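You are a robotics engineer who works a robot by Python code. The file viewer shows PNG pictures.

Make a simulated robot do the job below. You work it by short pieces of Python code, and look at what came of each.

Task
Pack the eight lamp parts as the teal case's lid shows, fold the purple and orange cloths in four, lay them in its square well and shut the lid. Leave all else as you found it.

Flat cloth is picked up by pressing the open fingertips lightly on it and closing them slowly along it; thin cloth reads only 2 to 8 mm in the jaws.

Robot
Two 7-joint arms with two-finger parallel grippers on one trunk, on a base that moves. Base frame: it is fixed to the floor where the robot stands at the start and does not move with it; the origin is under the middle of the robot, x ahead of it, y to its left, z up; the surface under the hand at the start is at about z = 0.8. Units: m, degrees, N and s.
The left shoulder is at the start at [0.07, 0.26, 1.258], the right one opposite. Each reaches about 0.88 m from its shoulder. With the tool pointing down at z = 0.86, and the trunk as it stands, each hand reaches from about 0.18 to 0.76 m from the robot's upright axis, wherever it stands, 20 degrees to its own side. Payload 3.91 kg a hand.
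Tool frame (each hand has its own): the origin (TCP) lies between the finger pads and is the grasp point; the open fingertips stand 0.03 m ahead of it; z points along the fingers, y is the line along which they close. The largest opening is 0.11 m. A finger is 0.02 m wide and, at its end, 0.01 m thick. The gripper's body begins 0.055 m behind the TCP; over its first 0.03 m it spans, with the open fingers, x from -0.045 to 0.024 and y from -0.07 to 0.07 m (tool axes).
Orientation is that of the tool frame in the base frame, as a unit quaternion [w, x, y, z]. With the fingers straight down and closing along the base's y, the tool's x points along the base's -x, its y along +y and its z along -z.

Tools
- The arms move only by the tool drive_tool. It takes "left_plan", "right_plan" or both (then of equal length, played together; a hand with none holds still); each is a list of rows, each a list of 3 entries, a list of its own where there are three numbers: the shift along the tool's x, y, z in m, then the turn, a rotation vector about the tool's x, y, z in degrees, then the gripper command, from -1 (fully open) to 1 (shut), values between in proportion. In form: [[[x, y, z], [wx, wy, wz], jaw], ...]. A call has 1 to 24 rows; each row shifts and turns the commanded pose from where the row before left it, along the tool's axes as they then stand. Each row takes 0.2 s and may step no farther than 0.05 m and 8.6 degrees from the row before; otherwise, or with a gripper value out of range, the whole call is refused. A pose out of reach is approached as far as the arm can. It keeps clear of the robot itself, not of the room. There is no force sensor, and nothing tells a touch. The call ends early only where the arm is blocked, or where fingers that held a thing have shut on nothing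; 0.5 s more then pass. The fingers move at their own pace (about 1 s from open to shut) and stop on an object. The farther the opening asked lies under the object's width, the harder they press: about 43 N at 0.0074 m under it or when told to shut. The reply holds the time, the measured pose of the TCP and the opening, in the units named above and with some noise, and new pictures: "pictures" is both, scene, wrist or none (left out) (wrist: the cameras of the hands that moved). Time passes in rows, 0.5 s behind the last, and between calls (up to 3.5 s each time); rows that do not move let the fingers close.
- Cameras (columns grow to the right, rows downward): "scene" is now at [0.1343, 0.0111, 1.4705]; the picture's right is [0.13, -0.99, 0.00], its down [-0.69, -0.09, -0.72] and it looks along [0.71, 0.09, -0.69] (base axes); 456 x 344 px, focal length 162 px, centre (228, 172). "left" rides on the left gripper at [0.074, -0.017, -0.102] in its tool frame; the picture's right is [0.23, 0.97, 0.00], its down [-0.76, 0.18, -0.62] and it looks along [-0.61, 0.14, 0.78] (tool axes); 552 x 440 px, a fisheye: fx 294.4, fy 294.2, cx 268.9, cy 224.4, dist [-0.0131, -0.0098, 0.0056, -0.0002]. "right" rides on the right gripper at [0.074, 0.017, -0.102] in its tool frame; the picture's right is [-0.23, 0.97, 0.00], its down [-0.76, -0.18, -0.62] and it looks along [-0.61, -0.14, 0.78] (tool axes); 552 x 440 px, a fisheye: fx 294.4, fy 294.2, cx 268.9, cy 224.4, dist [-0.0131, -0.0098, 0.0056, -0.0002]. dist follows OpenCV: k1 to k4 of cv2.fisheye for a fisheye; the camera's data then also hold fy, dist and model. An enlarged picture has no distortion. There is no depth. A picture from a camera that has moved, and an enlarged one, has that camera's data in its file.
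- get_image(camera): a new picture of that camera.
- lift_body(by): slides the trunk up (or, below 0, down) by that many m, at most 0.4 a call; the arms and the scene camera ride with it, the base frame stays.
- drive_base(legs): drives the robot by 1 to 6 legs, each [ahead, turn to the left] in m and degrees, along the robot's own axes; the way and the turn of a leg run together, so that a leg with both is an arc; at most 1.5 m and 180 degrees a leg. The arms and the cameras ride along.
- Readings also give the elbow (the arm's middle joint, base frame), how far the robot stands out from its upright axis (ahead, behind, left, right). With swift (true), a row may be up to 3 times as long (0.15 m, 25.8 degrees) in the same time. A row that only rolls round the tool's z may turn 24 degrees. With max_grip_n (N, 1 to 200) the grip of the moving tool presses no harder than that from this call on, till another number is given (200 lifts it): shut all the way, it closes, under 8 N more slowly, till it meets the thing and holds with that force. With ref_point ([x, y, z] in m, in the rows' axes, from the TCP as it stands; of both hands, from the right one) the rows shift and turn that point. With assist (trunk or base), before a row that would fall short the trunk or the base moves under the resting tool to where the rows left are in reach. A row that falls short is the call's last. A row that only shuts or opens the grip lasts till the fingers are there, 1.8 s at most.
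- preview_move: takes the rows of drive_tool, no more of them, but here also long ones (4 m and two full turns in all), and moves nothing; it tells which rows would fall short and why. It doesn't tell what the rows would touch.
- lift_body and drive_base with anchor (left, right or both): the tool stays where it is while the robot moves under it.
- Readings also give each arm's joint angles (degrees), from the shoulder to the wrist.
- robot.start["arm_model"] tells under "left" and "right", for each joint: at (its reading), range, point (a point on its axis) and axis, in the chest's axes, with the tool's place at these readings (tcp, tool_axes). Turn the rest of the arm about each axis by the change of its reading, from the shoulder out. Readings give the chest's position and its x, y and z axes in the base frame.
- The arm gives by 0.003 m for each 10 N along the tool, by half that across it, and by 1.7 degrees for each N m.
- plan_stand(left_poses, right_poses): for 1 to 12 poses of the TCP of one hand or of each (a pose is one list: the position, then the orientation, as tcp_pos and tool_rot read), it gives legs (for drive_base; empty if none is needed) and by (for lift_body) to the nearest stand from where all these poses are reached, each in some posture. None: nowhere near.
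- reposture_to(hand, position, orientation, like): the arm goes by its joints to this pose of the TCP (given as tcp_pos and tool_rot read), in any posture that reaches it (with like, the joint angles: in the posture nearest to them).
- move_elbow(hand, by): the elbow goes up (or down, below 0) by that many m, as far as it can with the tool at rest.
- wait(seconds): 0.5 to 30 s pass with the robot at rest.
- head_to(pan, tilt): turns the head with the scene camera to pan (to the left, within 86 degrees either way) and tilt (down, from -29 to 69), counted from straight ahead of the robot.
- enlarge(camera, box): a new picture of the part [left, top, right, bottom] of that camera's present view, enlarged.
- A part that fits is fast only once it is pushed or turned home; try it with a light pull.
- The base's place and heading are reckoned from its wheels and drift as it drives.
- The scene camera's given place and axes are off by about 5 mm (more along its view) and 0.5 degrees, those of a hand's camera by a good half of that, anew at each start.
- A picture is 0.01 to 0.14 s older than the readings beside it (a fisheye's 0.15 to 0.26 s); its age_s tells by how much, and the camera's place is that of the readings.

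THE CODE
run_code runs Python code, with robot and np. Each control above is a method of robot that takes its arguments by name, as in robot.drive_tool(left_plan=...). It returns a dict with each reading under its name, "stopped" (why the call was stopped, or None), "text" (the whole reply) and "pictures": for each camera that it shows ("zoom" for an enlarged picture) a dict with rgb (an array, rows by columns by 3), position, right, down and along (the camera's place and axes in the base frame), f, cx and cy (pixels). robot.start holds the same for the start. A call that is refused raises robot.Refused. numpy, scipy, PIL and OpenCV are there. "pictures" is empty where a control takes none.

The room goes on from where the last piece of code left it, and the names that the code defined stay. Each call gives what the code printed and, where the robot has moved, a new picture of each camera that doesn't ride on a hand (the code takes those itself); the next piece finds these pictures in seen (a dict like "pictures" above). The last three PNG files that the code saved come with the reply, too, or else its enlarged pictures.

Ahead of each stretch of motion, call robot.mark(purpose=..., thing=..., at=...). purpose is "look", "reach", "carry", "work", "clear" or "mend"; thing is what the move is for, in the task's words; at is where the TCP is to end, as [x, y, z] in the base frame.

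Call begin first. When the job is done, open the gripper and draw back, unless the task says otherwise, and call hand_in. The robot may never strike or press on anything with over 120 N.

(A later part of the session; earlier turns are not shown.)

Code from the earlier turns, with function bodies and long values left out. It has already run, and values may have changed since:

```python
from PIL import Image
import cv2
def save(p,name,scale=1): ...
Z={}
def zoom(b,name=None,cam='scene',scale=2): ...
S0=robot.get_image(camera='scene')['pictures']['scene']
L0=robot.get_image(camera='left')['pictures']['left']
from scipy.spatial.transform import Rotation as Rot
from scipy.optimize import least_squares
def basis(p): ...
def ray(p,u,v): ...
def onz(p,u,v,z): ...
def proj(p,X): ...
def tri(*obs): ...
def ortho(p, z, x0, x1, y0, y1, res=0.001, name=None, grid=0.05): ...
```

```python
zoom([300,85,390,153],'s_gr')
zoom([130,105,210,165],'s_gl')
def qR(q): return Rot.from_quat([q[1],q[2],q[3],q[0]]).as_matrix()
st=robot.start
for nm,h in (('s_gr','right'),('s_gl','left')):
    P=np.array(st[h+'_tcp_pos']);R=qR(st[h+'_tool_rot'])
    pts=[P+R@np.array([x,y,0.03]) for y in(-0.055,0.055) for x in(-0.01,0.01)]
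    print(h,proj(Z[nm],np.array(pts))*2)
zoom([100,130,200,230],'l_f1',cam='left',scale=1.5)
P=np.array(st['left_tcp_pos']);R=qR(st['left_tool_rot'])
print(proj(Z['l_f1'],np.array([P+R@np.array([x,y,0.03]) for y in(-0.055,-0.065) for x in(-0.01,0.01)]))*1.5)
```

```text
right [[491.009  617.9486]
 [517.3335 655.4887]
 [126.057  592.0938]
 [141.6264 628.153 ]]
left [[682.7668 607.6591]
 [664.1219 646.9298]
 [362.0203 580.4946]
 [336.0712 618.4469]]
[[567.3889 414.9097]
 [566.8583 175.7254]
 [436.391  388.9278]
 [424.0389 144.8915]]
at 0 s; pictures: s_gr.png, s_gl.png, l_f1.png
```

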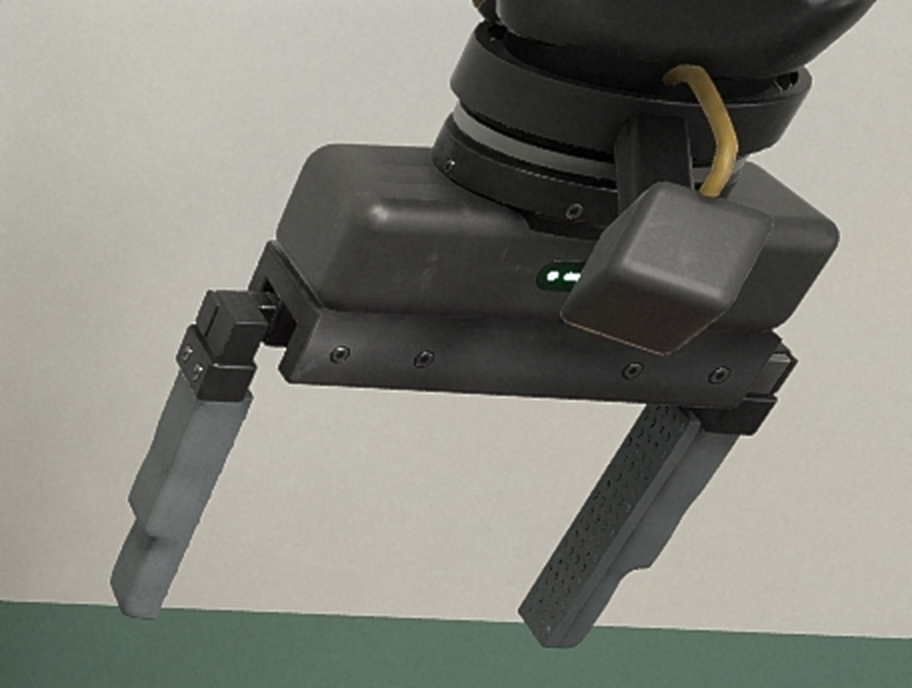

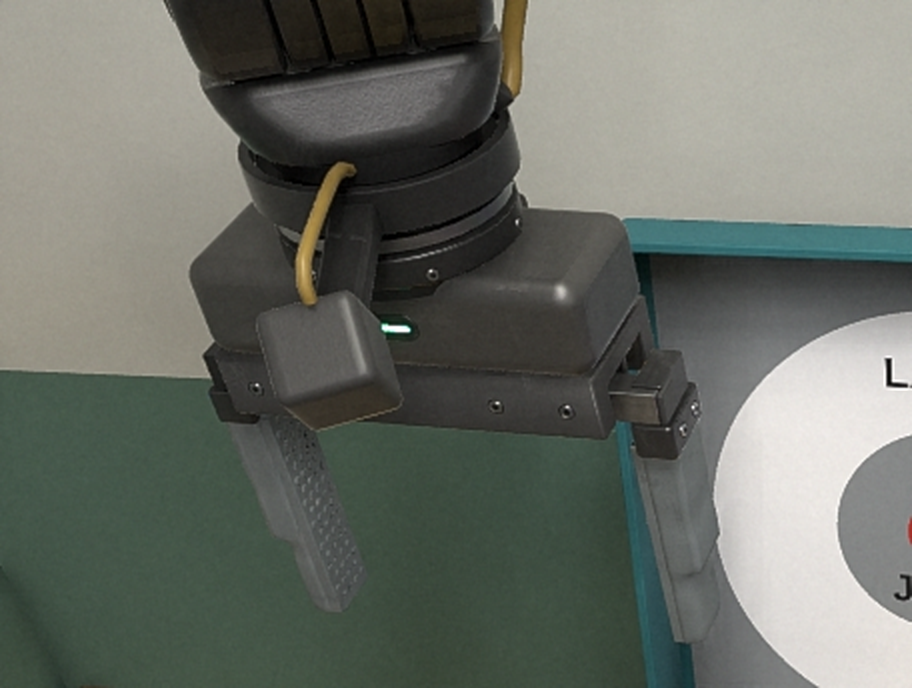

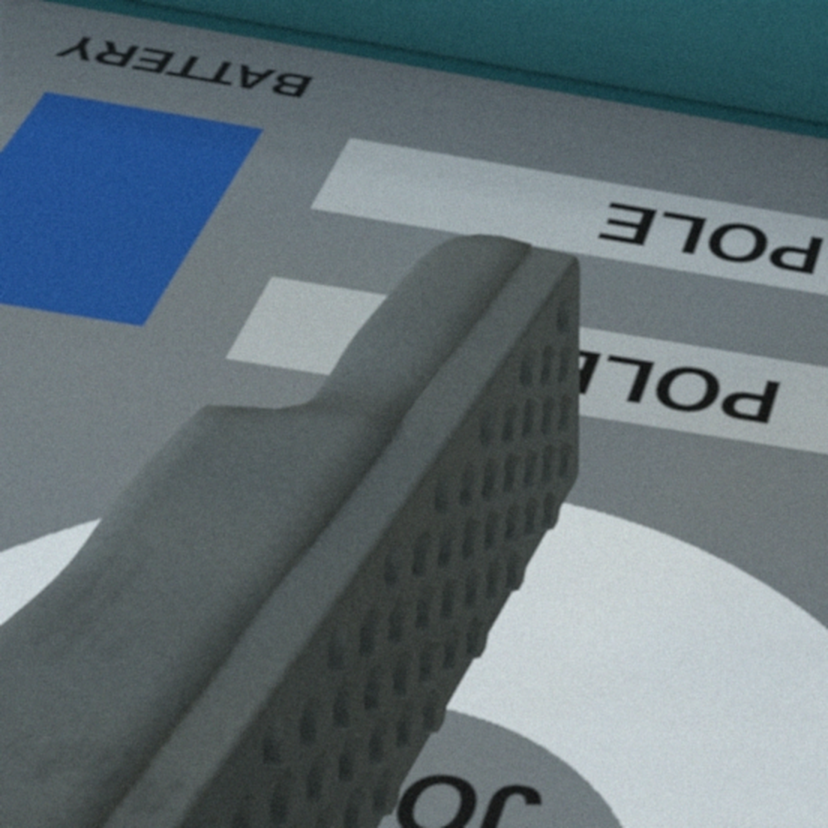

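```python
def zoom_at(cam,base,X,half):
    # enlarge round the 3D point X ; half = half width in native px
    u,v=proj(base,np.array(X,float))[0]
    H,W=base['rgb'].shape[:2]
    hw=half; hh=half*(344/456 if cam=='scene' else 1)
    b=[max(0,u-hw),max(0,v-hh),min(W,u+hw),min(H,v+hh)]
    return zoom([int(round(t)) for t in b],cam=cam)
def tiles(cam,boxes):
    return [zoom(list(b),cam=cam) for b in boxes]
SB=[(x,y,x+76,y+57) for y in range(115,300,45) for x in range(50,400,62)]
ST=tiles('scene',SB)
def mosaic(pics,z,x0,x1,y0,y1,res,name=None,grid=0.05,draw=None):
    xs=x1-np.arange(int(round((x1-x0)/res)))*res; ys=y1-np.arange(int(round((y1-y0)/res)))*res
    XX,YY=np.meshgrid(xs,ys,indexing='ij'); PP=np.c_[XX.ravel(),YY.ravel(),np.full(XX.size,z)]
    acc=np.zeros(XX.shape+(3,));ws=np.zeros(XX.shape)
    for p in pics:
        H,W=p['rgb'].shape[:2]
        uv=proj(p,PP).astype(np.float32).reshape(len(xs),len(ys),2)
        front=((PP-p['position'])@basis(p)[2]>0.01).reshape(XX.shape)
        w=np.clip(np.minimum(np.minimum(uv[...,0],W-1-uv[...,0]),np.minimum(uv[...,1],H-1-uv[...,1])),0,40)*front*(p['f']/500)**4
        if w.max()<=0: continue
        im=cv2.remap(np.ascontiguousarray(p['rgb']),uv[...,0]-0.5,uv[...,1]-0.5,cv2.INTER_LINEAR)
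        acc+=im*w[...,None];ws+=w
    raw=(acc/np.maximum(ws,1e-9)[...,None]).astype(np.uint8); im=raw.copy()
    if grid:
        ov=im.copy()
        gx=np.arange(np.ceil(x0/grid)*grid,x1,grid);gy=np.arange(np.ceil(y0/grid)*grid,y1,grid)
        for x in gx:
            r=int(round((x1-x)/res)); cv2.line(ov,(0,r),(im.shape[1],r),(0,255,255),1)
        for y in gy:
            c=int(round((y1-y)/res)); cv2.line(ov,(c,0),(c,im.shape[0]),(0,255,255),1)
        im=cv2.addWeighted(im,0.75,ov,0.25,0)
        for x in gx: cv2.putText(im,'%.2f'%x,(2,int(round((x1-x)/res))-2),0,0.4,(255,0,0),1)
        for y in gy: cv2.putText(im,'%.2f'%y,(int(round((y1-y)/res))+2,12),0,0.4,(255,0,0),1)
    if draw:
        for c in draw:
            c=np.array(c); pts=np.c_[(y1-c[:,1])/res,(x1-c[:,0])/res]
            cv2.polylines(im,[np.round(pts*16).astype(np.int32)],False,(255,0,255),1,cv2.LINE_AA,4)
    if name: Image.fromarray(im).save(name+'.png')
    return raw
LB=[(x,y,x+100,y+100) for y in (0,40,100,160) for x in range(10,460,70)]
LT0=tiles('left',LB)
RB=[(x,y,x+100,y+100) for y in (0,40,100,160) for x in range(60,460,65)]
RT0=tiles('right',RB)
mosaic(ST,0.82,0.25,0.70,-0.25,0.33,0.0005,'m_s')
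mosaic(LT0,0.82,0.25,0.70,-0.25,0.33,0.0005,'m_l')
mosaic(RT0,0.82,0.25,0.70,-0.25,0.33,0.0005,'m_r')
```

```text
Traceback (most recent call last):
  File "code9", line 12, in <module>
    ST=tiles('scene',SB)
  File "code9", line 10, in tiles
    return [zoom(list(b),cam=cam) for b in boxes]
            ~~~~^^^^^^^^^^^^^^^^^
  File "code2", line 3, in zoom
    r=robot.enlarge(camera=cam,box=b)
Refused: 352 is not a number from 0 to 344
at 0 s; pictures: 043_zoom.png, 044_zoom.png, 045_zoom.png
```

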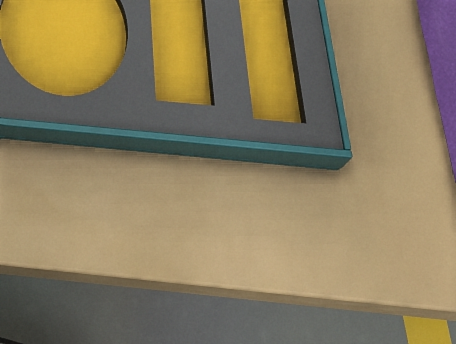

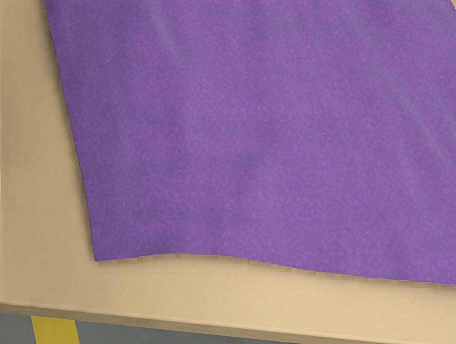

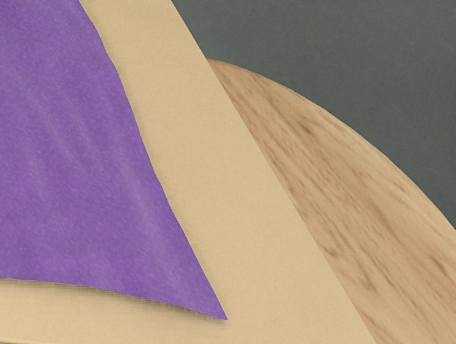

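```python
import time
t0=time.time()
SB=[(x,y,x+76,y+57) for y in range(115,260,45) for x in range(50,380,62)]
ST=tiles('scene',SB)
print(time.time()-t0,len(SB))
def mosaic(pics,z,x0,x1,y0,y1,res,name=None,grid=0.05,draw=None):
    xs=x1-np.arange(int(round((x1-x0)/res)))*res; ys=y1-np.arange(int(round((y1-y0)/res)))*res
    XX,YY=np.meshgrid(xs,ys,indexing='ij'); PP=np.c_[XX.ravel(),YY.ravel(),np.full(XX.size,z)]
    acc=np.zeros(XX.shape+(3,));ws=np.zeros(XX.shape)
    for p in pics:
        H,W=p['rgb'].shape[:2]
        uv=proj(p,PP).astype(np.float32).reshape(len(xs),len(ys),2)
        front=((PP-p['position'])@basis(p)[2]>0.01).reshape(XX.shape)
        w=np.clip(np.minimum(np.minimum(uv[...,0],W-1-uv[...,0]),np.minimum(uv[...,1],H-1-uv[...,1])),0,40)*front*(p['f']/500)**4
        if w.max()<=0: continue
        im=cv2.remap(np.ascontiguousarray(p['rgb']),uv[...,0]-0.5,uv[...,1]-0.5,cv2.INTER_LINEAR)
        acc+=im*w[...,None];ws+=w
    raw=(acc/np.maximum(ws,1e-9)[...,None]).astype(np.uint8); im=raw.copy()
    if grid:
        ov=im.copy()
        gx=np.arange(np.ceil(x0/grid)*grid,x1,grid);gy=np.arange(np.ceil(y0/grid)*grid,y1,grid)
        for x in gx:
            r=int(round((x1-x)/res)); cv2.line(ov,(0,r),(im.shape[1],r),(0,255,255),1)
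        for y in gy:
            c=int(round((y1-y)/res)); cv2.line(ov,(c,0),(c,im.shape[0]),(0,255,255),1)
        im=cv2.addWeighted(im,0.75,ov,0.25,0)
        for x in gx: cv2.putText(im,'%.2f'%x,(2,int(round((x1-x)/res))-2),0,0.4,(255,0,0),1)
        for y in gy: cv2.putText(im,'%.2f'%y,(int(round((y1-y)/res))+2,12),0,0.4,(255,0,0),1)
    if draw:
        for c in draw:
            c=np.array(c); pts=np.c_[(y1-c[:,1])/res,(x1-c[:,0])/res]
            cv2.polylines(im,[np.round(pts*16).astype(np.int32)],False,(255,0,255),1,cv2.LINE_AA,4)
    if name: Image.fromarray(im).save(name+'.png')
    return raw
LB=[(x,y,x+100,y+100) for y in (0,60) for x in range(10,460,85)]
LT0=tiles('left',LB)
RB=[(x,y,x+100,y+100) for y in (0,60) for x in range(60,460,78)]
RT0=tiles('right',RB)
print(time.time()-t0)
mosaic(ST,0.82,0.25,0.70,-0.25,0.33,0.0005,'m_s')
mosaic(LT0,0.82,0.25,0.70,-0.25,0.33,0.0005,'m_l')
mosaic(RT0,0.82,0.25,0.70,-0.25,0.33,0.0005,'m_r')
print(time.time()-t0)
```

```text
5.554621934890747 24
19.281057119369507
23.652262449264526
at 0 s; pictures: m_s.png, m_l.png, m_r.png
```

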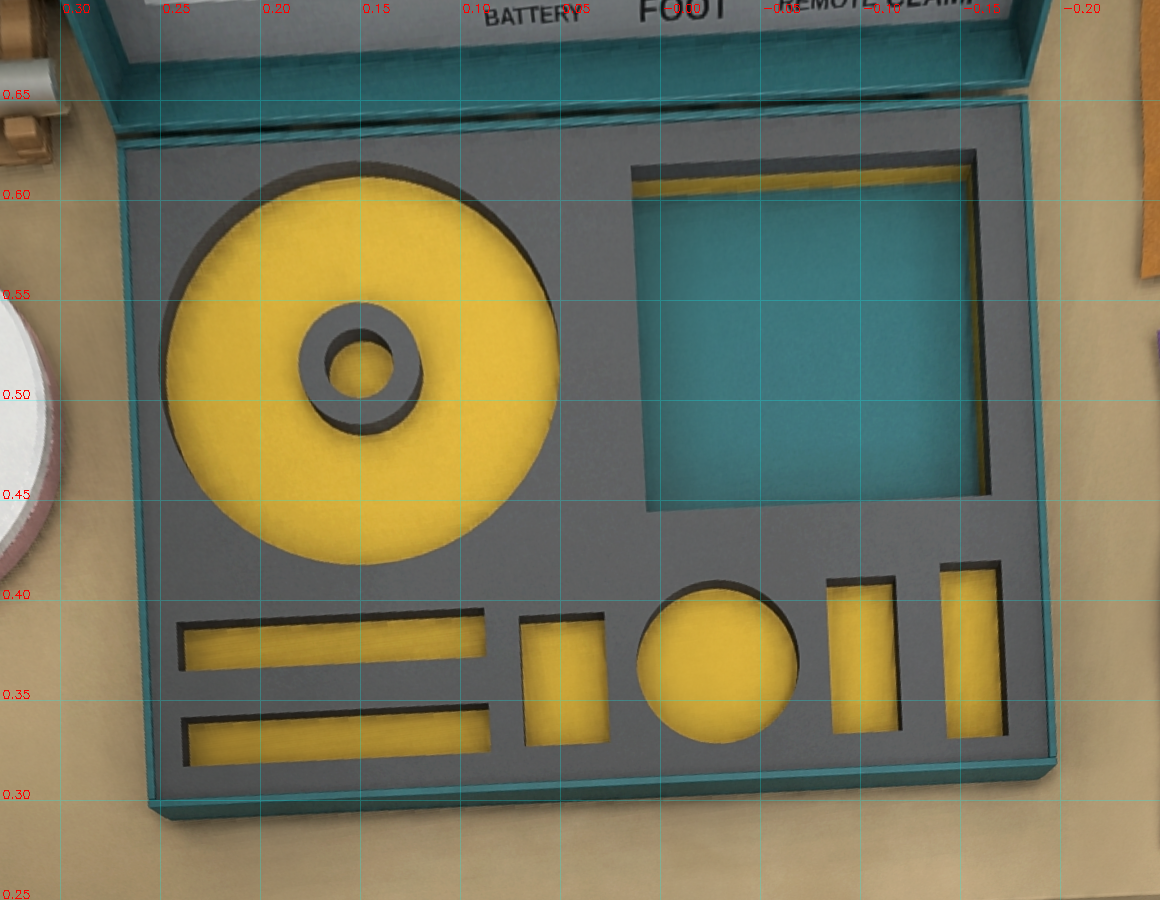

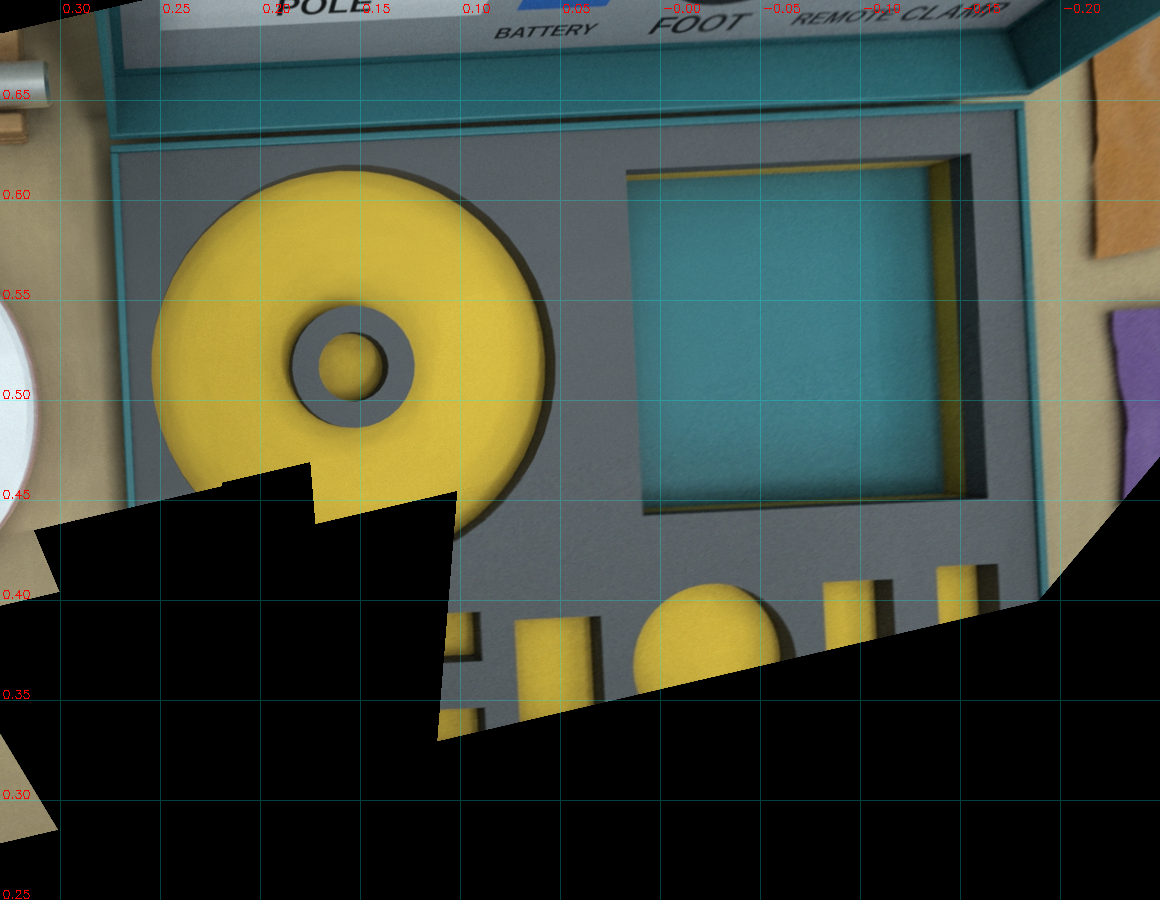

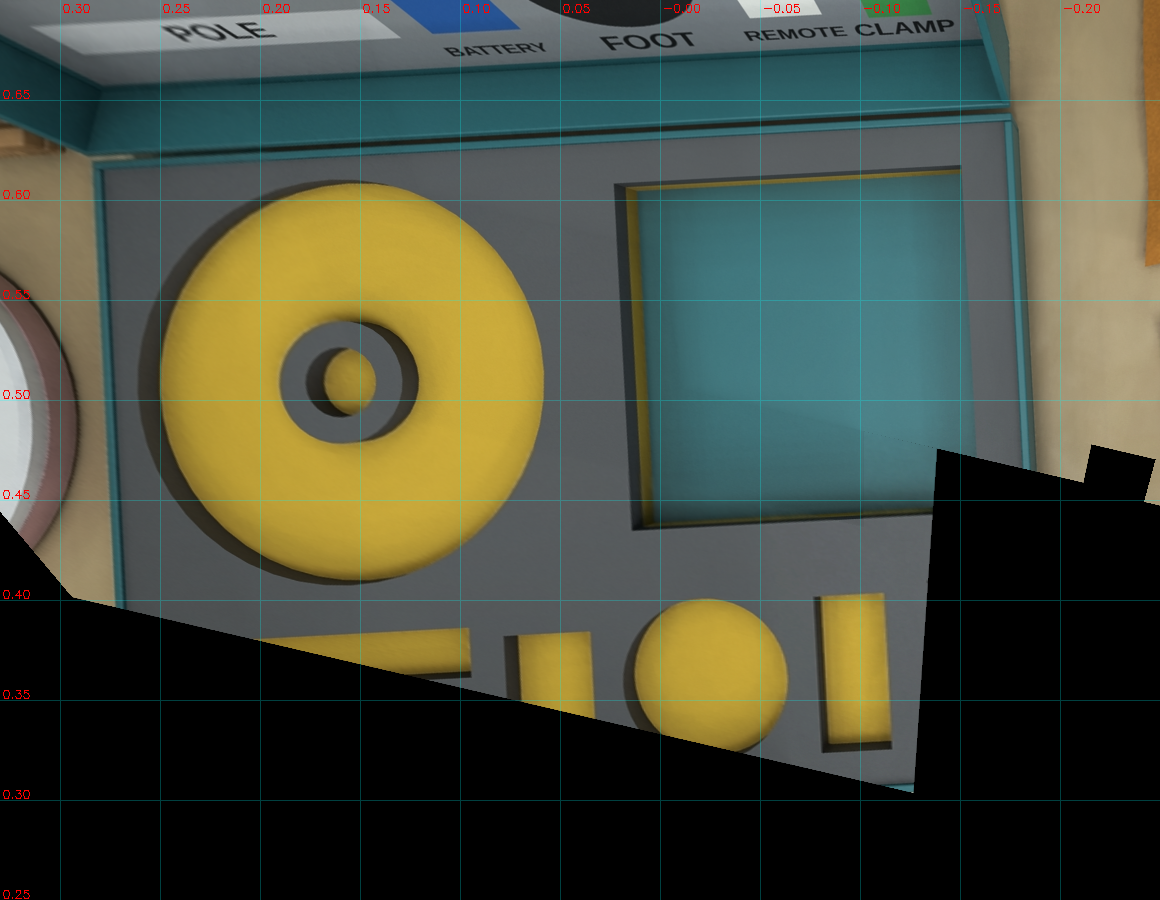

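```python
from scipy.ndimage import map_coordinates, gaussian_filter1d
CAL={c:np.zeros(6) for c in('scene','left','right')}   # t (cam axes), rotvec (cam axes)
VIEWS={}
def addview(name,cam,pics): VIEWS[name]=dict(cam=cam,pics=list(pics),pos=np.array(pics[0]['position'],float),B=basis(pics[0]),d=np.zeros(6))
addview('S0','scene',ST);addview('L0','left',LT0);addview('R0','right',RT0)
def vpose(v,cal=None,d=None):
    c=(CAL[v['cam']] if cal is None else cal)+(v['d'] if d is None else d)
    return v['pos']+v['B'].T@c[:3], Rot.from_rotvec(c[3:]).as_matrix().T@v['B']
def cp(name):
    v=VIEWS[name];pos,B=vpose(v)
    return [dict(p,position=pos,right=B[0],down=B[1],along=B[2]) for p in v['pics']]
def fix(p,cam):
    pos,B=vpose(dict(cam=cam,pos=np.array(p['position'],float),B=basis(p),d=np.zeros(6)))
    return dict(p,position=pos,right=B[0],down=B[1],along=B[2])
def sample(pics,X):
    # X (n,m,3): colours along m-profiles, from the best picture for each profile
    n,m,_=X.shape; out=np.full((n,m,3),np.nan); best=np.zeros(n)
    for p in pics:
        H,W=p['rgb'].shape[:2]
        uv=proj(p,X.reshape(-1,3)).reshape(n,m,2)
        ok=((uv[...,0]>2)&(uv[...,0]<W-3)&(uv[...,1]>2)&(uv[...,1]<H-3)&((X-p['position'])@basis(p)[2]>0.01)).all(1)&(p['f']>best)
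        if not ok.any(): continue
        for k in range(3): out[ok,:,k]=map_coordinates(p['rgb'][...,k].astype(float),[uv[ok,:,1]-0.5,uv[ok,:,0]-0.5],order=1)
        best[ok]=p['f']
    return out,best
def R2(a): c,s=np.cos(a),np.sin(a); return np.array([[c,-s],[s,c]])
# model
M=dict(zc=0.822,psi=np.radians(2.8))
def px(c,r): return np.array([0.70-r*0.0005,0.33-c*0.0005])
CIRC=dict(bin=(px(361,364),0.0175,1),bout=(px(361,364),0.0305,-1),lampw=(px(360,362),0.1005,1),footw=(px(718,661),0.0405,1))
RECT=dict(sq=(px(811,330),0.1725,0.1725),p1=(px(331.5,639.5),0.024,0.154),p2=(px(336,734.5),0.024,0.154),batw=(px(564.5,679),0.065,0.0425),remw=(px(864,654.5),0.0775,0.0345),clw=(px(974,649),0.0875,0.0305))
for k,(c,r,s) in CIRC.items(): M[k+'_x'],M[k+'_y'],M[k+'_r']=c[0],c[1],r
for k,(c,a,b) in RECT.items(): M[k+'_x'],M[k+'_y'],M[k+'_a'],M[k+'_b']=c[0],c[1],a,b
def curve_pts(k,M):
    # returns list of (subid, points, normal toward the grey side)
    c=np.array([M[k+'_x'],M[k+'_y']])
    if k in CIRC:
        r=M[k+'_r'];t=np.linspace(0,2*np.pi,max(24,int(r*600)),endpoint=False);n=np.c_[np.cos(t),np.sin(t)]
        return [(0,c+r*n,n*CIRC[k][2])]
    R=R2(M['psi']);h=np.array([M[k+'_a'],M[k+'_b']])/2;o=[]
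    for i,(ax,s) in enumerate([(0,1),(0,-1),(1,1),(1,-1)]):
        t=np.linspace(-h[1-ax]+0.005,h[1-ax]-0.005,max(4,int(h[1-ax]*200)));q=np.zeros((len(t),2));q[:,ax]=s*h[ax];q[:,1-ax]=t
        n=np.zeros_like(q);n[:,ax]=s
        o.append((i,c+q@R.T,n@R.T))
    return o
def cdist(k,i,P,M):
    q=P-np.array([M[k+'_x'],M[k+'_y']])
    if k in CIRC: return np.linalg.norm(q,axis=1)-M[k+'_r']
    q=q@R2(M['psi']);ax,s=[(0,1),(0,-1),(1,1),(1,-1)][i]
    return s*q[:,ax]-M[k+('_a','_b')[ax]]/2
OBS={}
def find_edges(name,w=0.003,keys=None,thr=12):
    pics=cp(name);pos,B=vpose(VIEWS[name]);o=[]
    s=np.arange(w,-w,-0.0001)
    for k in keys or list(CIRC)+list(RECT):
        for i,P,N in curve_pts(k,M):
            X=np.concatenate([P[:,None]+N[:,None]*s[None,:,None],np.full((len(P),len(s),1),M['zc'])],2)
            col,f=sample(pics,X);rays=[]
            for j in np.where(f>0)[0]:
                c=gaussian_filter1d(col[j],1.5,axis=0);g=c[:8].mean(0)
                if not(45<g.mean()<135 and np.ptp(g)<28): continue
                d=np.linalg.norm(c-g,axis=1);a=np.where(d>thr*1.7)[0]
                if len(a)==0 or a[0]<9 or a[0]>len(s)-4: continue
                pk=d[a[0]:a[0]+12].max();b=np.where(d>pk/2)[0][0]
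                if b<1: continue
                t=b-1+(pk/2-d[b-1])/(d[b]-d[b-1]);Xe=np.r_[P[j]+N[j]*(w-0.0001*t),M['zc']]
                r=B@(Xe-pos);rays.append(r/np.linalg.norm(r))
            if rays:o.append((k,i,np.array(rays)))
    OBS[name]=o;return sum(len(t[2]) for t in o)
# coarse start: manual corners of the square well and the boss
man={'S0':[(631,166),(976,149),(991,494),(646,511),(361,364)],'L0':[(626,170),(971,153),(988,497),(642,516),(353,366)],'R0':[(614,184),(961,166),None,(632,530),(341,382)]}
for n in('L0','R0'):
    v=VIEWS[n];pr=[(np.r_[px(*a),0.82],np.r_[px(*b),0.82]) for a,b in zip(man['S0'],man[n]) if b]
    def f(c):
        pos,B=vpose(v,c);r=[]
        for A,Bp in pr:
            d=B.T@(v['B']@(Bp-v['pos']));r+=list((pos+d*(0.82-pos[2])/d[2]-A)[:2]/0.0005)
        return np.r_[r,c[:3]/0.003,c[3:]/0.005]
    CAL[v['cam']]=least_squares(f,np.zeros(6)).x
M['zc']=0.82
print(CAL,[find_edges(n,0.004) for n in VIEWS])
EXTRA=[]   # further residual functions f(cal,ds,M)
def BA(verbose=True):
    ks=list(M);cs=list(CAL);vs=[n for n in VIEWS]
    x0=np.r_[[M[k] for k in ks],np.concatenate([CAL[c] for c in cs]),np.concatenate([VIEWS[n]['d'] for n in vs])]
    def un(x):
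        m=dict(zip(ks,x));o=len(ks);cal={c:x[o+6*i:o+6*i+6] for i,c in enumerate(cs)};o+=6*len(cs)
        return m,cal,{n:x[o+6*i:o+6*i+6] for i,n in enumerate(vs)}
    def f(x,rep=False):
        m,cal,ds=un(x);r=[]
        for n in vs:
            v=VIEWS[n];pos,B=vpose(v,cal[v['cam']],ds[n]);rr=[]
            for k,i,rays in OBS.get(n,[]):
                d=rays@B;P=pos[:2]+d[:,:2]*((m['zc']-pos[2])/d[:,2])[:,None];rr.append(cdist(k,i,P,m))
            if rr:
                rr=np.concatenate(rr)
                if rep: print(n,len(rr),'med mm %.2f'%(1e3*np.median(abs(rr))),'d',ds[n][:3]*1e3,np.degrees(ds[n][3:]))
                e=rr/0.0004; r.append(np.sign(e)*np.sqrt(np.log1p(e*e))*0.6)
            r.append(ds[n][:3]/0.0005);r.append(ds[n][3:]/np.radians(0.08))
        for c in cs:
            sc=1 if c=='scene' else 0.6
            r.append(cal[c][:3]/(np.array([0.004,0.004,0.007])*sc));r.append(cal[c][3:]/np.radians(0.4*sc))
        for e in EXTRA: r.append(e(cal,ds,m))
        r.append((x[:len(ks)]-x0[:len(ks)])/0.1)
        return np.concatenate(r)
    s=least_squares(f,x0,x_scale=0.001);m,cal,ds=un(s.x)
    M.update(m);CAL.update(cal)
    for n in vs: VIEWS[n]['d']=ds[n]
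    if verbose:
        f(s.x,True)
        for c in cs: print(c,CAL[c][:3]*1e3,np.degrees(CAL[c][3:]))
        print({k:round(float(v),4) for k,v in M.items()})
BA(False);print([find_edges(n,0.0025) for n in VIEWS]);BA()
```

```text
{'scene': array([0., 0., 0., 0., 0., 0.]), 'left': array([-0.0031, -0.0019,  0.0008, -0.0044, -0.0009, -0.0016]), 'right': array([-0.0013,  0.0051,  0.004 , -0.006 , -0.0081, -0.0017])} [342, 214, 234]
[342, 217, 235]
S0 342 med mm 0.07 d [ 0.0192 -0.0452 -0.0051] [-0.0113 -0.0142  0.0057]
L0 217 med mm 0.07 d [ 0.0216 -0.0838 -0.0313] [-0.0016 -0.0046 -0.0059]
R0 235 med mm 0.05 d [0.0266 0.0366 0.0395] [-0.0069 -0.0219  0.0165]
scene [ 1.2295 -2.8923 -1.0049] [-0.2821 -0.356   0.1422]
left [ 0.497  -1.9313 -2.2063] [-0.0145 -0.0417 -0.0527]
right [0.6138 0.8426 2.7878] [-0.0619 -0.1975  0.1481]
{'zc': 0.8244, 'psi': 0.0485, 'bin_x': 0.514, 'bin_y': 0.1538, 'bin_r': 0.0173, 'bout_x': 0.5139, 'bout_y': 0.1537, 'bout_r': 0.0302, 'lampw_x': 0.514, 'lampw_y': 0.1537, 'lampw_r': 0.1001, 'footw_x': 0.3659, 'footw_y': -0.0254, 'footw_r': 0.0406, 'sq_x': 0.5301, 'sq_y': -0.071, 'sq_a': 0.1716, 'sq_b': 0.1717, 'p1_x': 0.3768, 'p1_y': 0.1673, 'p1_a': 0.0246, 'p1_b': 0.1539, 'p2_x': 0.3294, 'p2_y': 0.165, 'p2_a': 0.0246, 'p2_b': 0.1539, 'batw_x': 0.3571, 'batw_y': 0.0511, 'batw_a': 0.065, 'batw_b': 0.0429, 'remw_x': 0.3695, 'remw_y': -0.098, 'remw_a': 0.0772, 'remw_b': 0.0349, 'clw_x': 0.3721, 'clw_y': -0.1525, 'clw_a': 0.0873, 'clw_b': 0.0308}
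at 0 s; pictures: none, as the robot has not moved
```

```python
def tool_pic(p,cam):
    # the same picture with its camera in the tool frame (nominal mount)
    s=-1 if cam=='left' else 1
    return p
def tipview(cam,box,name,P,R,w=0.055):
    p=zoom(box,cam=cam);Z[name]=p;q=fix(p,cam);im=cv2.resize(p['rgb'],None,fx=1.5,fy=1.5,interpolation=cv2.INTER_CUBIC)
    for s in(-1,1):
        for seg in ([(-.01,s*w,-.02),(-.01,s*w,.03),(.01,s*w,.03),(.01,s*w,-.02)],[(.01,s*w,.03),(.01,s*(w+.01),.03),(.01,s*(w+.01),0.01)]):
            uv=proj(q,np.array([P+R@np.array(a) for a in seg]))*1.5
            cv2.polylines(im,[np.round(uv).astype(np.int32)],False,(255,0,255),1,cv2.LINE_AA)
    Image.fromarray(im).save(name+'.png');return p
r=robot.get_image(camera='left');print(r['text'])
P=np.array(st['left_tcp_pos']);R=qR(st['left_tool_rot'])
print((L0['position']-P)@R, basis(L0)@R)
tipview('left',[100,130,200,230],'l_f1',P,R);tipview('left',[335,170,435,270],'l_f2',P,R)
```

```text
taken
[ 0.0729 -0.0167 -0.1025] [[ 0.2277  0.9737  0.001 ]
 [-0.7603  0.1784 -0.6247]
 [-0.6084  0.1415  0.7809]]
at 0 s; pictures: l_f1.png, l_f2.png
```

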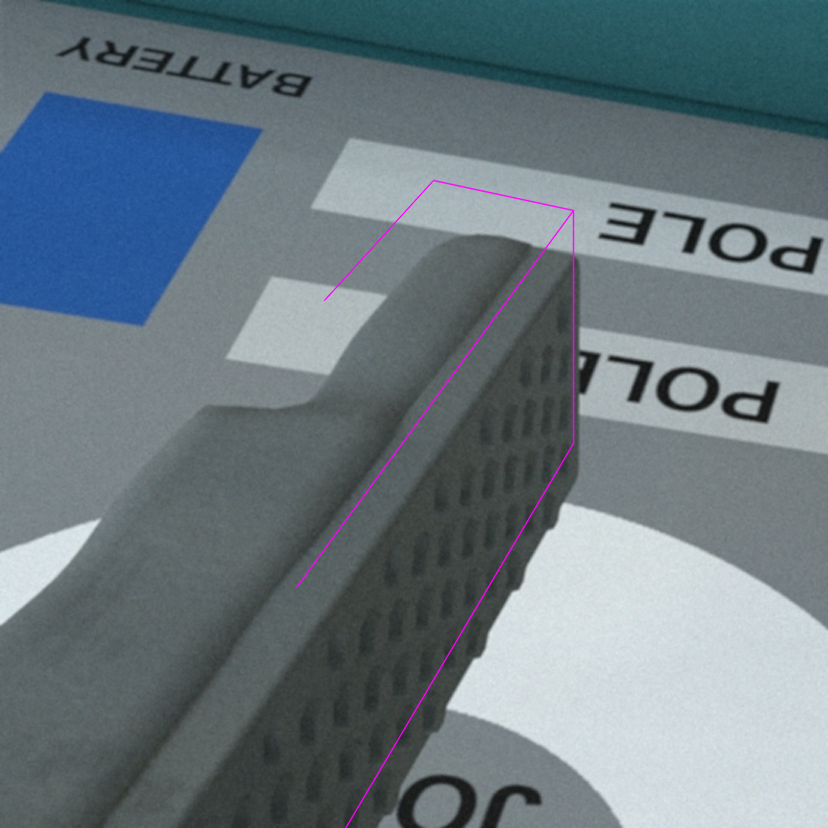

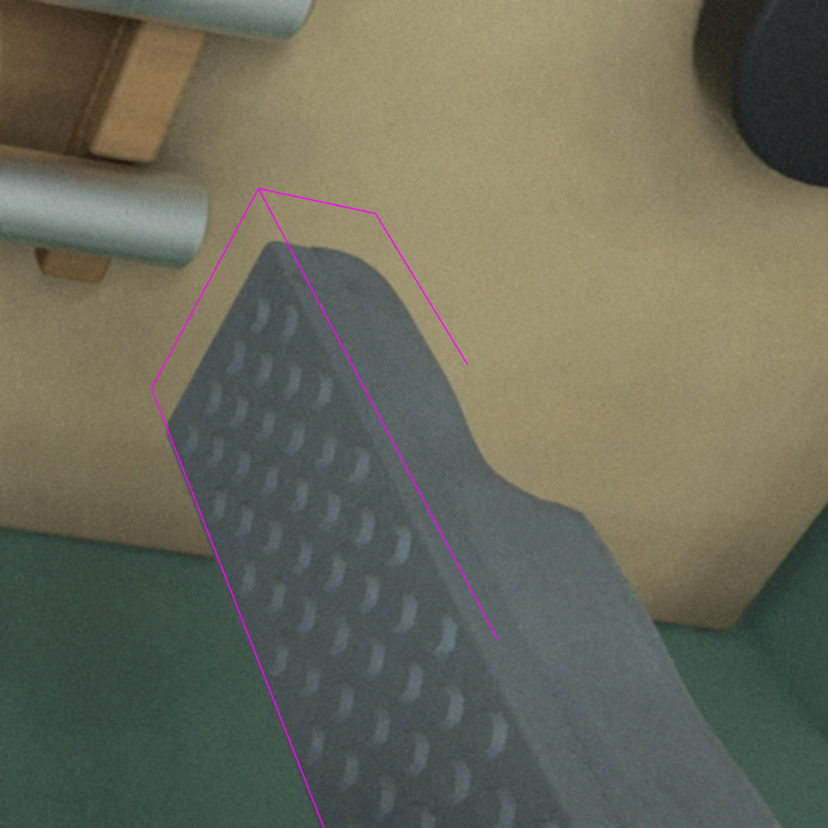

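```python
P=np.array(st['right_tcp_pos']);R=qR(st['right_tool_rot'])
tipview('right',[105,165,205,265],'r_f1',P,R);tipview('right',[335,120,435,220],'r_f2',P,R)
```

```text
at 0 s; pictures: r_f1.png, r_f2.png
```

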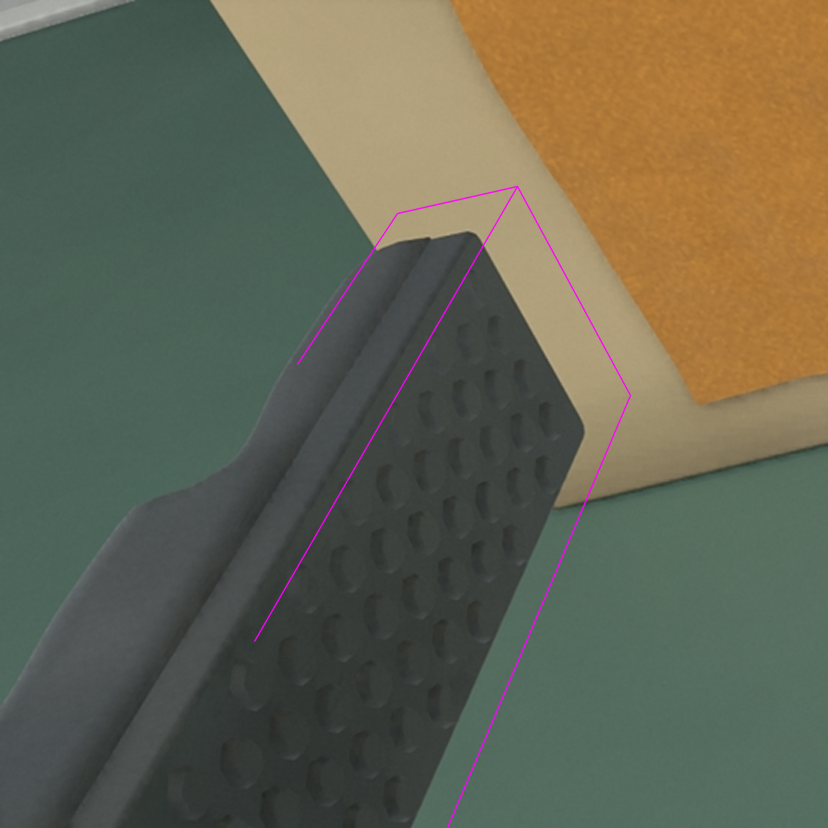

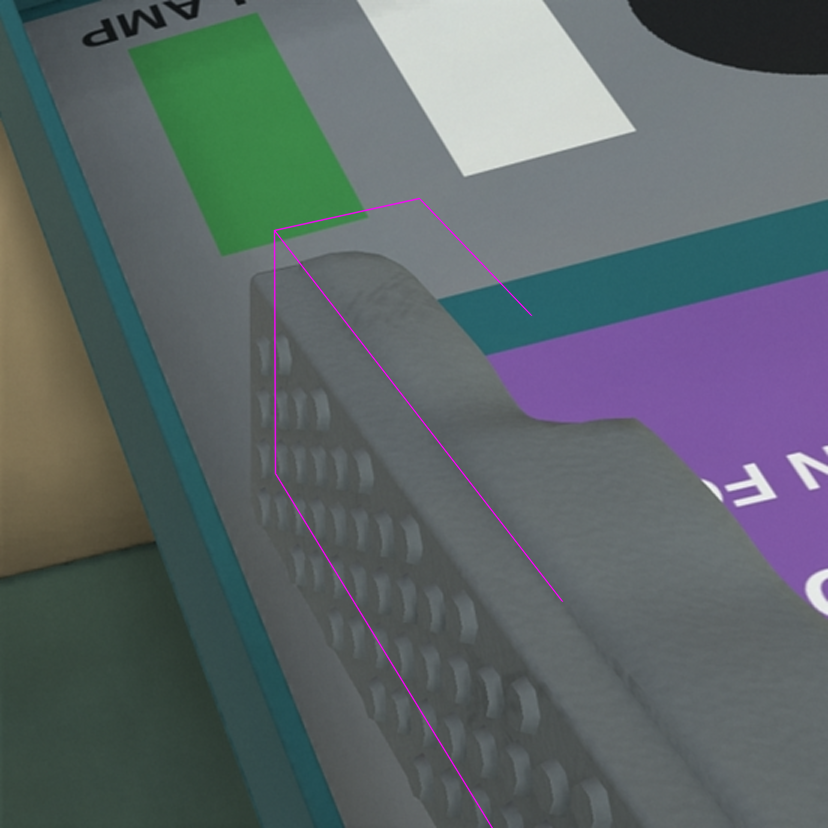

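```python
def camray(p,u,v): 
    o,d=ray(p,u,v); return basis(p)@d
M.update(tz=0.027,tw=0.01,to=0.055)
def tcp0(h):
    am=st['arm_model'][h];return np.array(st['chest position'])+np.array(st['chest axes']).T@np.array(am['tcp']),qR(st[h+'_tool_rot'])
TIPS=[]
for view,h,pic,sc,sy,a,b,sg in [('L0','left','l_f1',1.5,-1,(579,255),(578,478),.0003),('L0','left','l_f2',1.5,1,(271,238),(166,427),.0003),
  ('R0','right','r_f1',1.5,-1,(475,230),(586,432),.0003),('R0','right','r_f2',1.5,1,(251,273),(252,503),.0003),
  ('S0','right','s_gr',2,-1,(545,647),(519,612),.0012),('S0','left','s_gl',2,1,(342,611),(366,572),.0012)]:
    for sx,uv in((1,a),(-1,b)): TIPS.append((view,h,sx,sy,camray(Z[pic],uv[0]/sc,uv[1]/sc),sg))
def tipres(cal,ds,m):
    r=[]
    for view,h,sx,sy,rc,sg in TIPS:
        v=VIEWS[view];pos,B=vpose(v,cal[v['cam']],ds[view] if v['cam']=='scene' else np.zeros(6));P,R=tcp0(h)
        X=P+R@np.array([sx*m['tw'],sy*m['to'],m['tz']]);r.append(np.cross(X-pos,B.T@rc)/sg)
    r.append([(m['tz']-0.028)/0.003,(m['tw']-0.01)/0.001,(m['to']-0.055)/0.0005])
    return np.concatenate(r)
EXTRA[:]=[tipres];BA();print(np.round(tipres(CAL,{n:VIEWS[n]['d'] for n in VIEWS},M),1))
mosaic(cp('S0'),0.823,0.2,0.8,0.27,0.72,0.0005,'m_s')
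mosaic(cp('L0'),0.823,0.2,0.8,0.27,0.72,0.0005,'m_l')
```

```text
S0 342 med mm 0.06 d [ 0.0199 -0.0602  0.0083] [-0.013  -0.0163  0.0013]
L0 217 med mm 0.06 d [-0.0852 -0.0032  0.0081] [-0.013  -0.0056 -0.0103]
R0 235 med mm 0.05 d [0.1187 0.0076 0.0564] [-0.0104 -0.0103 -0.0188]
scene [ 1.2752 -3.8505  1.6308] [-0.3255 -0.4082  0.0324]
left [-0.4911 -3.3263 -4.1076] [-0.018   0.0169 -0.1786]
right [ 2.9182 -0.2761  1.9867] [-0.0441 -0.1147  0.0968]
{'zc': 0.8289, 'psi': 0.0508, 'bin_x': 0.5123, 'bin_y': 0.1529, 'bin_r': 0.0171, 'bout_x': 0.5123, 'bout_y': 0.1529, 'bout_r': 0.0299, 'lampw_x': 0.5123, 'lampw_y': 0.1529, 'lampw_r': 0.0991, 'footw_x': 0.3661, 'footw_y': -0.0249, 'footw_r': 0.0402, 'sq_x': 0.5288, 'sq_y': -0.0698, 'sq_a': 0.17, 'sq_b': 0.1701, 'p1_x': 0.3764, 'p1_y': 0.1661, 'p1_a': 0.0244, 'p1_b': 0.1525, 'p2_x': 0.3294, 'p2_y': 0.1637, 'p2_a': 0.0243, 'p2_b': 0.1525, 'batw_x': 0.3572, 'batw_y': 0.0509, 'batw_a': 0.0644, 'batw_b': 0.0425, 'remw_x': 0.3698, 'remw_y': -0.0969, 'remw_a': 0.0765, 'remw_b': 0.0346, 'clw_x': 0.3725, 'clw_y': -0.1509, 'clw_a': 0.0865, 'clw_b': 0.0305, 'tz': 0.0267, 'tw': 0.0096, 'to': 0.0551}
[ 0.   0.3 -0.1  0.  -0.1  0.1  0.1 -0.2 -0.1 -0.1 -0.1 -0.1  0.2 -0.1
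  0.2 -0.4 -0.6  0.1  0.1 -0.   0.  -0.2  0.8  0.1 -0.1  0.3 -0.4  0.1
  0.6 -0.5  0.1 -0.   0.1  0.5 -0.6  0.2 -0.4 -0.4  0.1]
at 0 s; pictures: m_s.png, m_l.png
```

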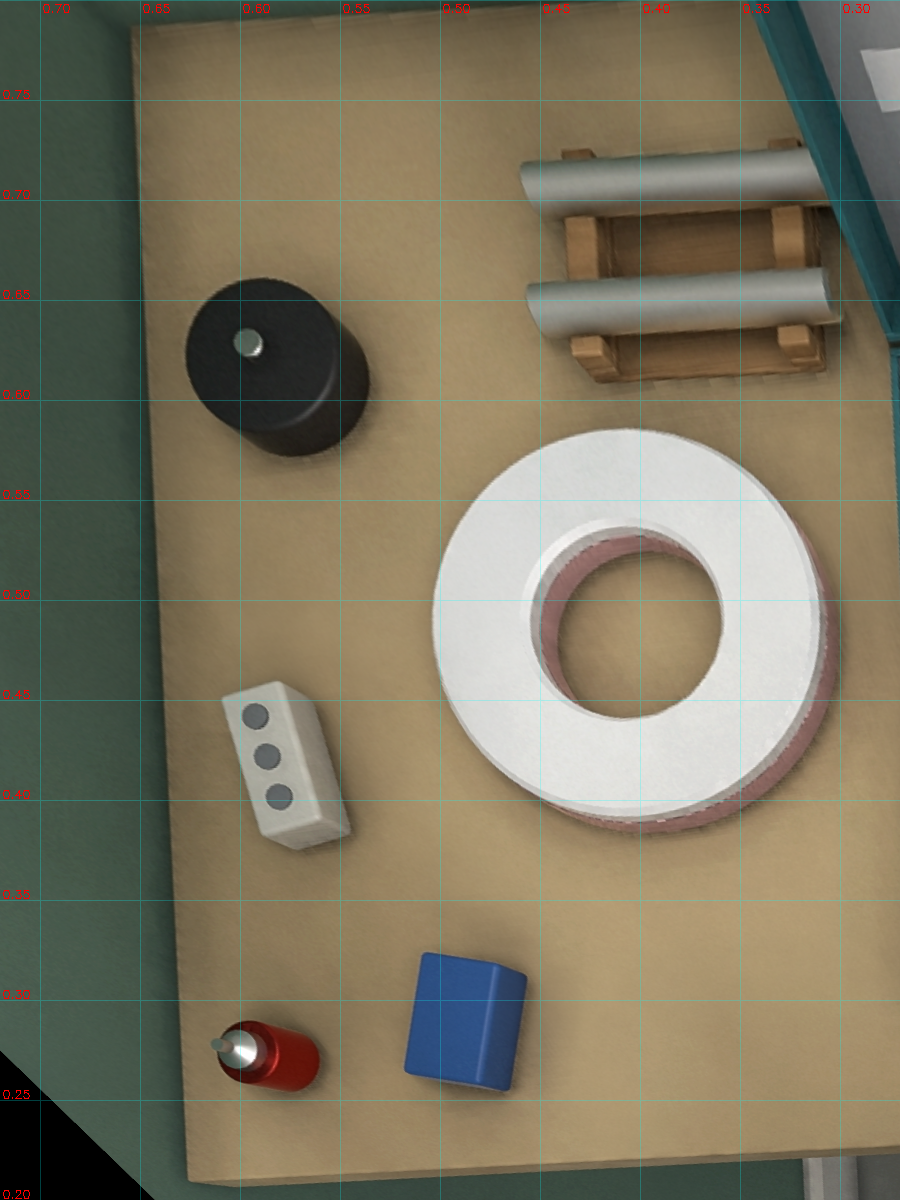

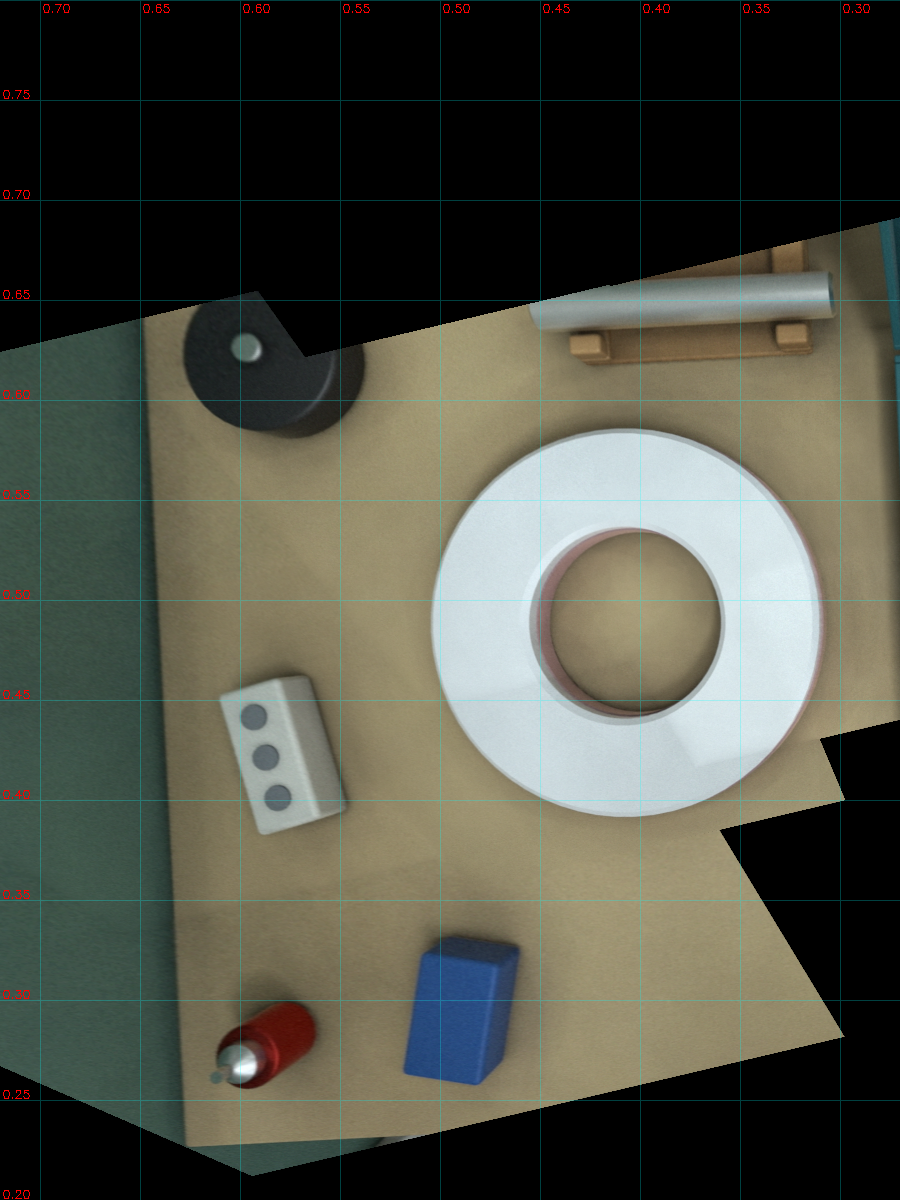

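```python
def tri2(obs,z,x1,y1,res):
    A=np.zeros((3,3));b=np.zeros(3);rs=[]
    for n,(c,r) in obs.items():
        o,_=vpose(VIEWS[n]);d=np.array([x1-r*res,y1-c*res,z])-o;d/=np.linalg.norm(d);P=np.eye(3)-np.outer(d,d);A+=P;b+=P@o;rs.append((o,d))
    X=np.linalg.solve(A,b);return X,round(1e3*max(np.linalg.norm(np.cross(X-o,d)) for o,d in rs),2)
for nm,a,b in [('rem1',(255,716),(254,717)),('rem2',(267,756),(266,757)),('rem3',(279,796),(278,797)),('stud',(247,342),(245,346)),('bat',(422,953),(421,953)),('bat',(405,1072),(405,1073)),('jstud',(217,1044),(216,1077)),('table',(187,1180),(186,1147)),('lamp',(627,621),(627,622))]:
    print(nm,tri2({'S0':a,'L0':b},0.823,0.8,0.72,0.0005))
VIEWS['L0']['pics']+=tiles('left',[(260,100,360,200),(330,110,430,210),(400,120,500,220),(380,190,480,290)])
a=zoom([170,112,246,169],'s_lidl');b=zoom([225,112,301,169],'s_lidr')
c=zoom([0,270,100,370],'l_latch',cam='left',scale=1.5)
```

```text
rem1 (array([0.4416, 0.592 , 0.8239]), np.float64(0.2))
rem2 (array([0.4217, 0.586 , 0.8238]), np.float64(0.2))
rem3 (array([0.4017, 0.5801, 0.8238]), np.float64(0.2))
stud (array([0.6252, 0.5923, 0.8283]), np.float64(0.44))
bat (array([0.3235, 0.5093, 0.8229]), np.float64(0.2))
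bat (array([0.2639, 0.517 , 0.8236]), np.float64(0.03))
jstud (array([0.2736, 0.593 , 0.8435]), np.float64(0.32))
table (array([0.2123, 0.6467, 0.8019]), np.float64(0.16))
lamp (array([0.489 , 0.4061, 0.8238]), np.float64(0.09))
at 0 s; pictures: s_lidl.png, s_lidr.png, l_latch.png
```

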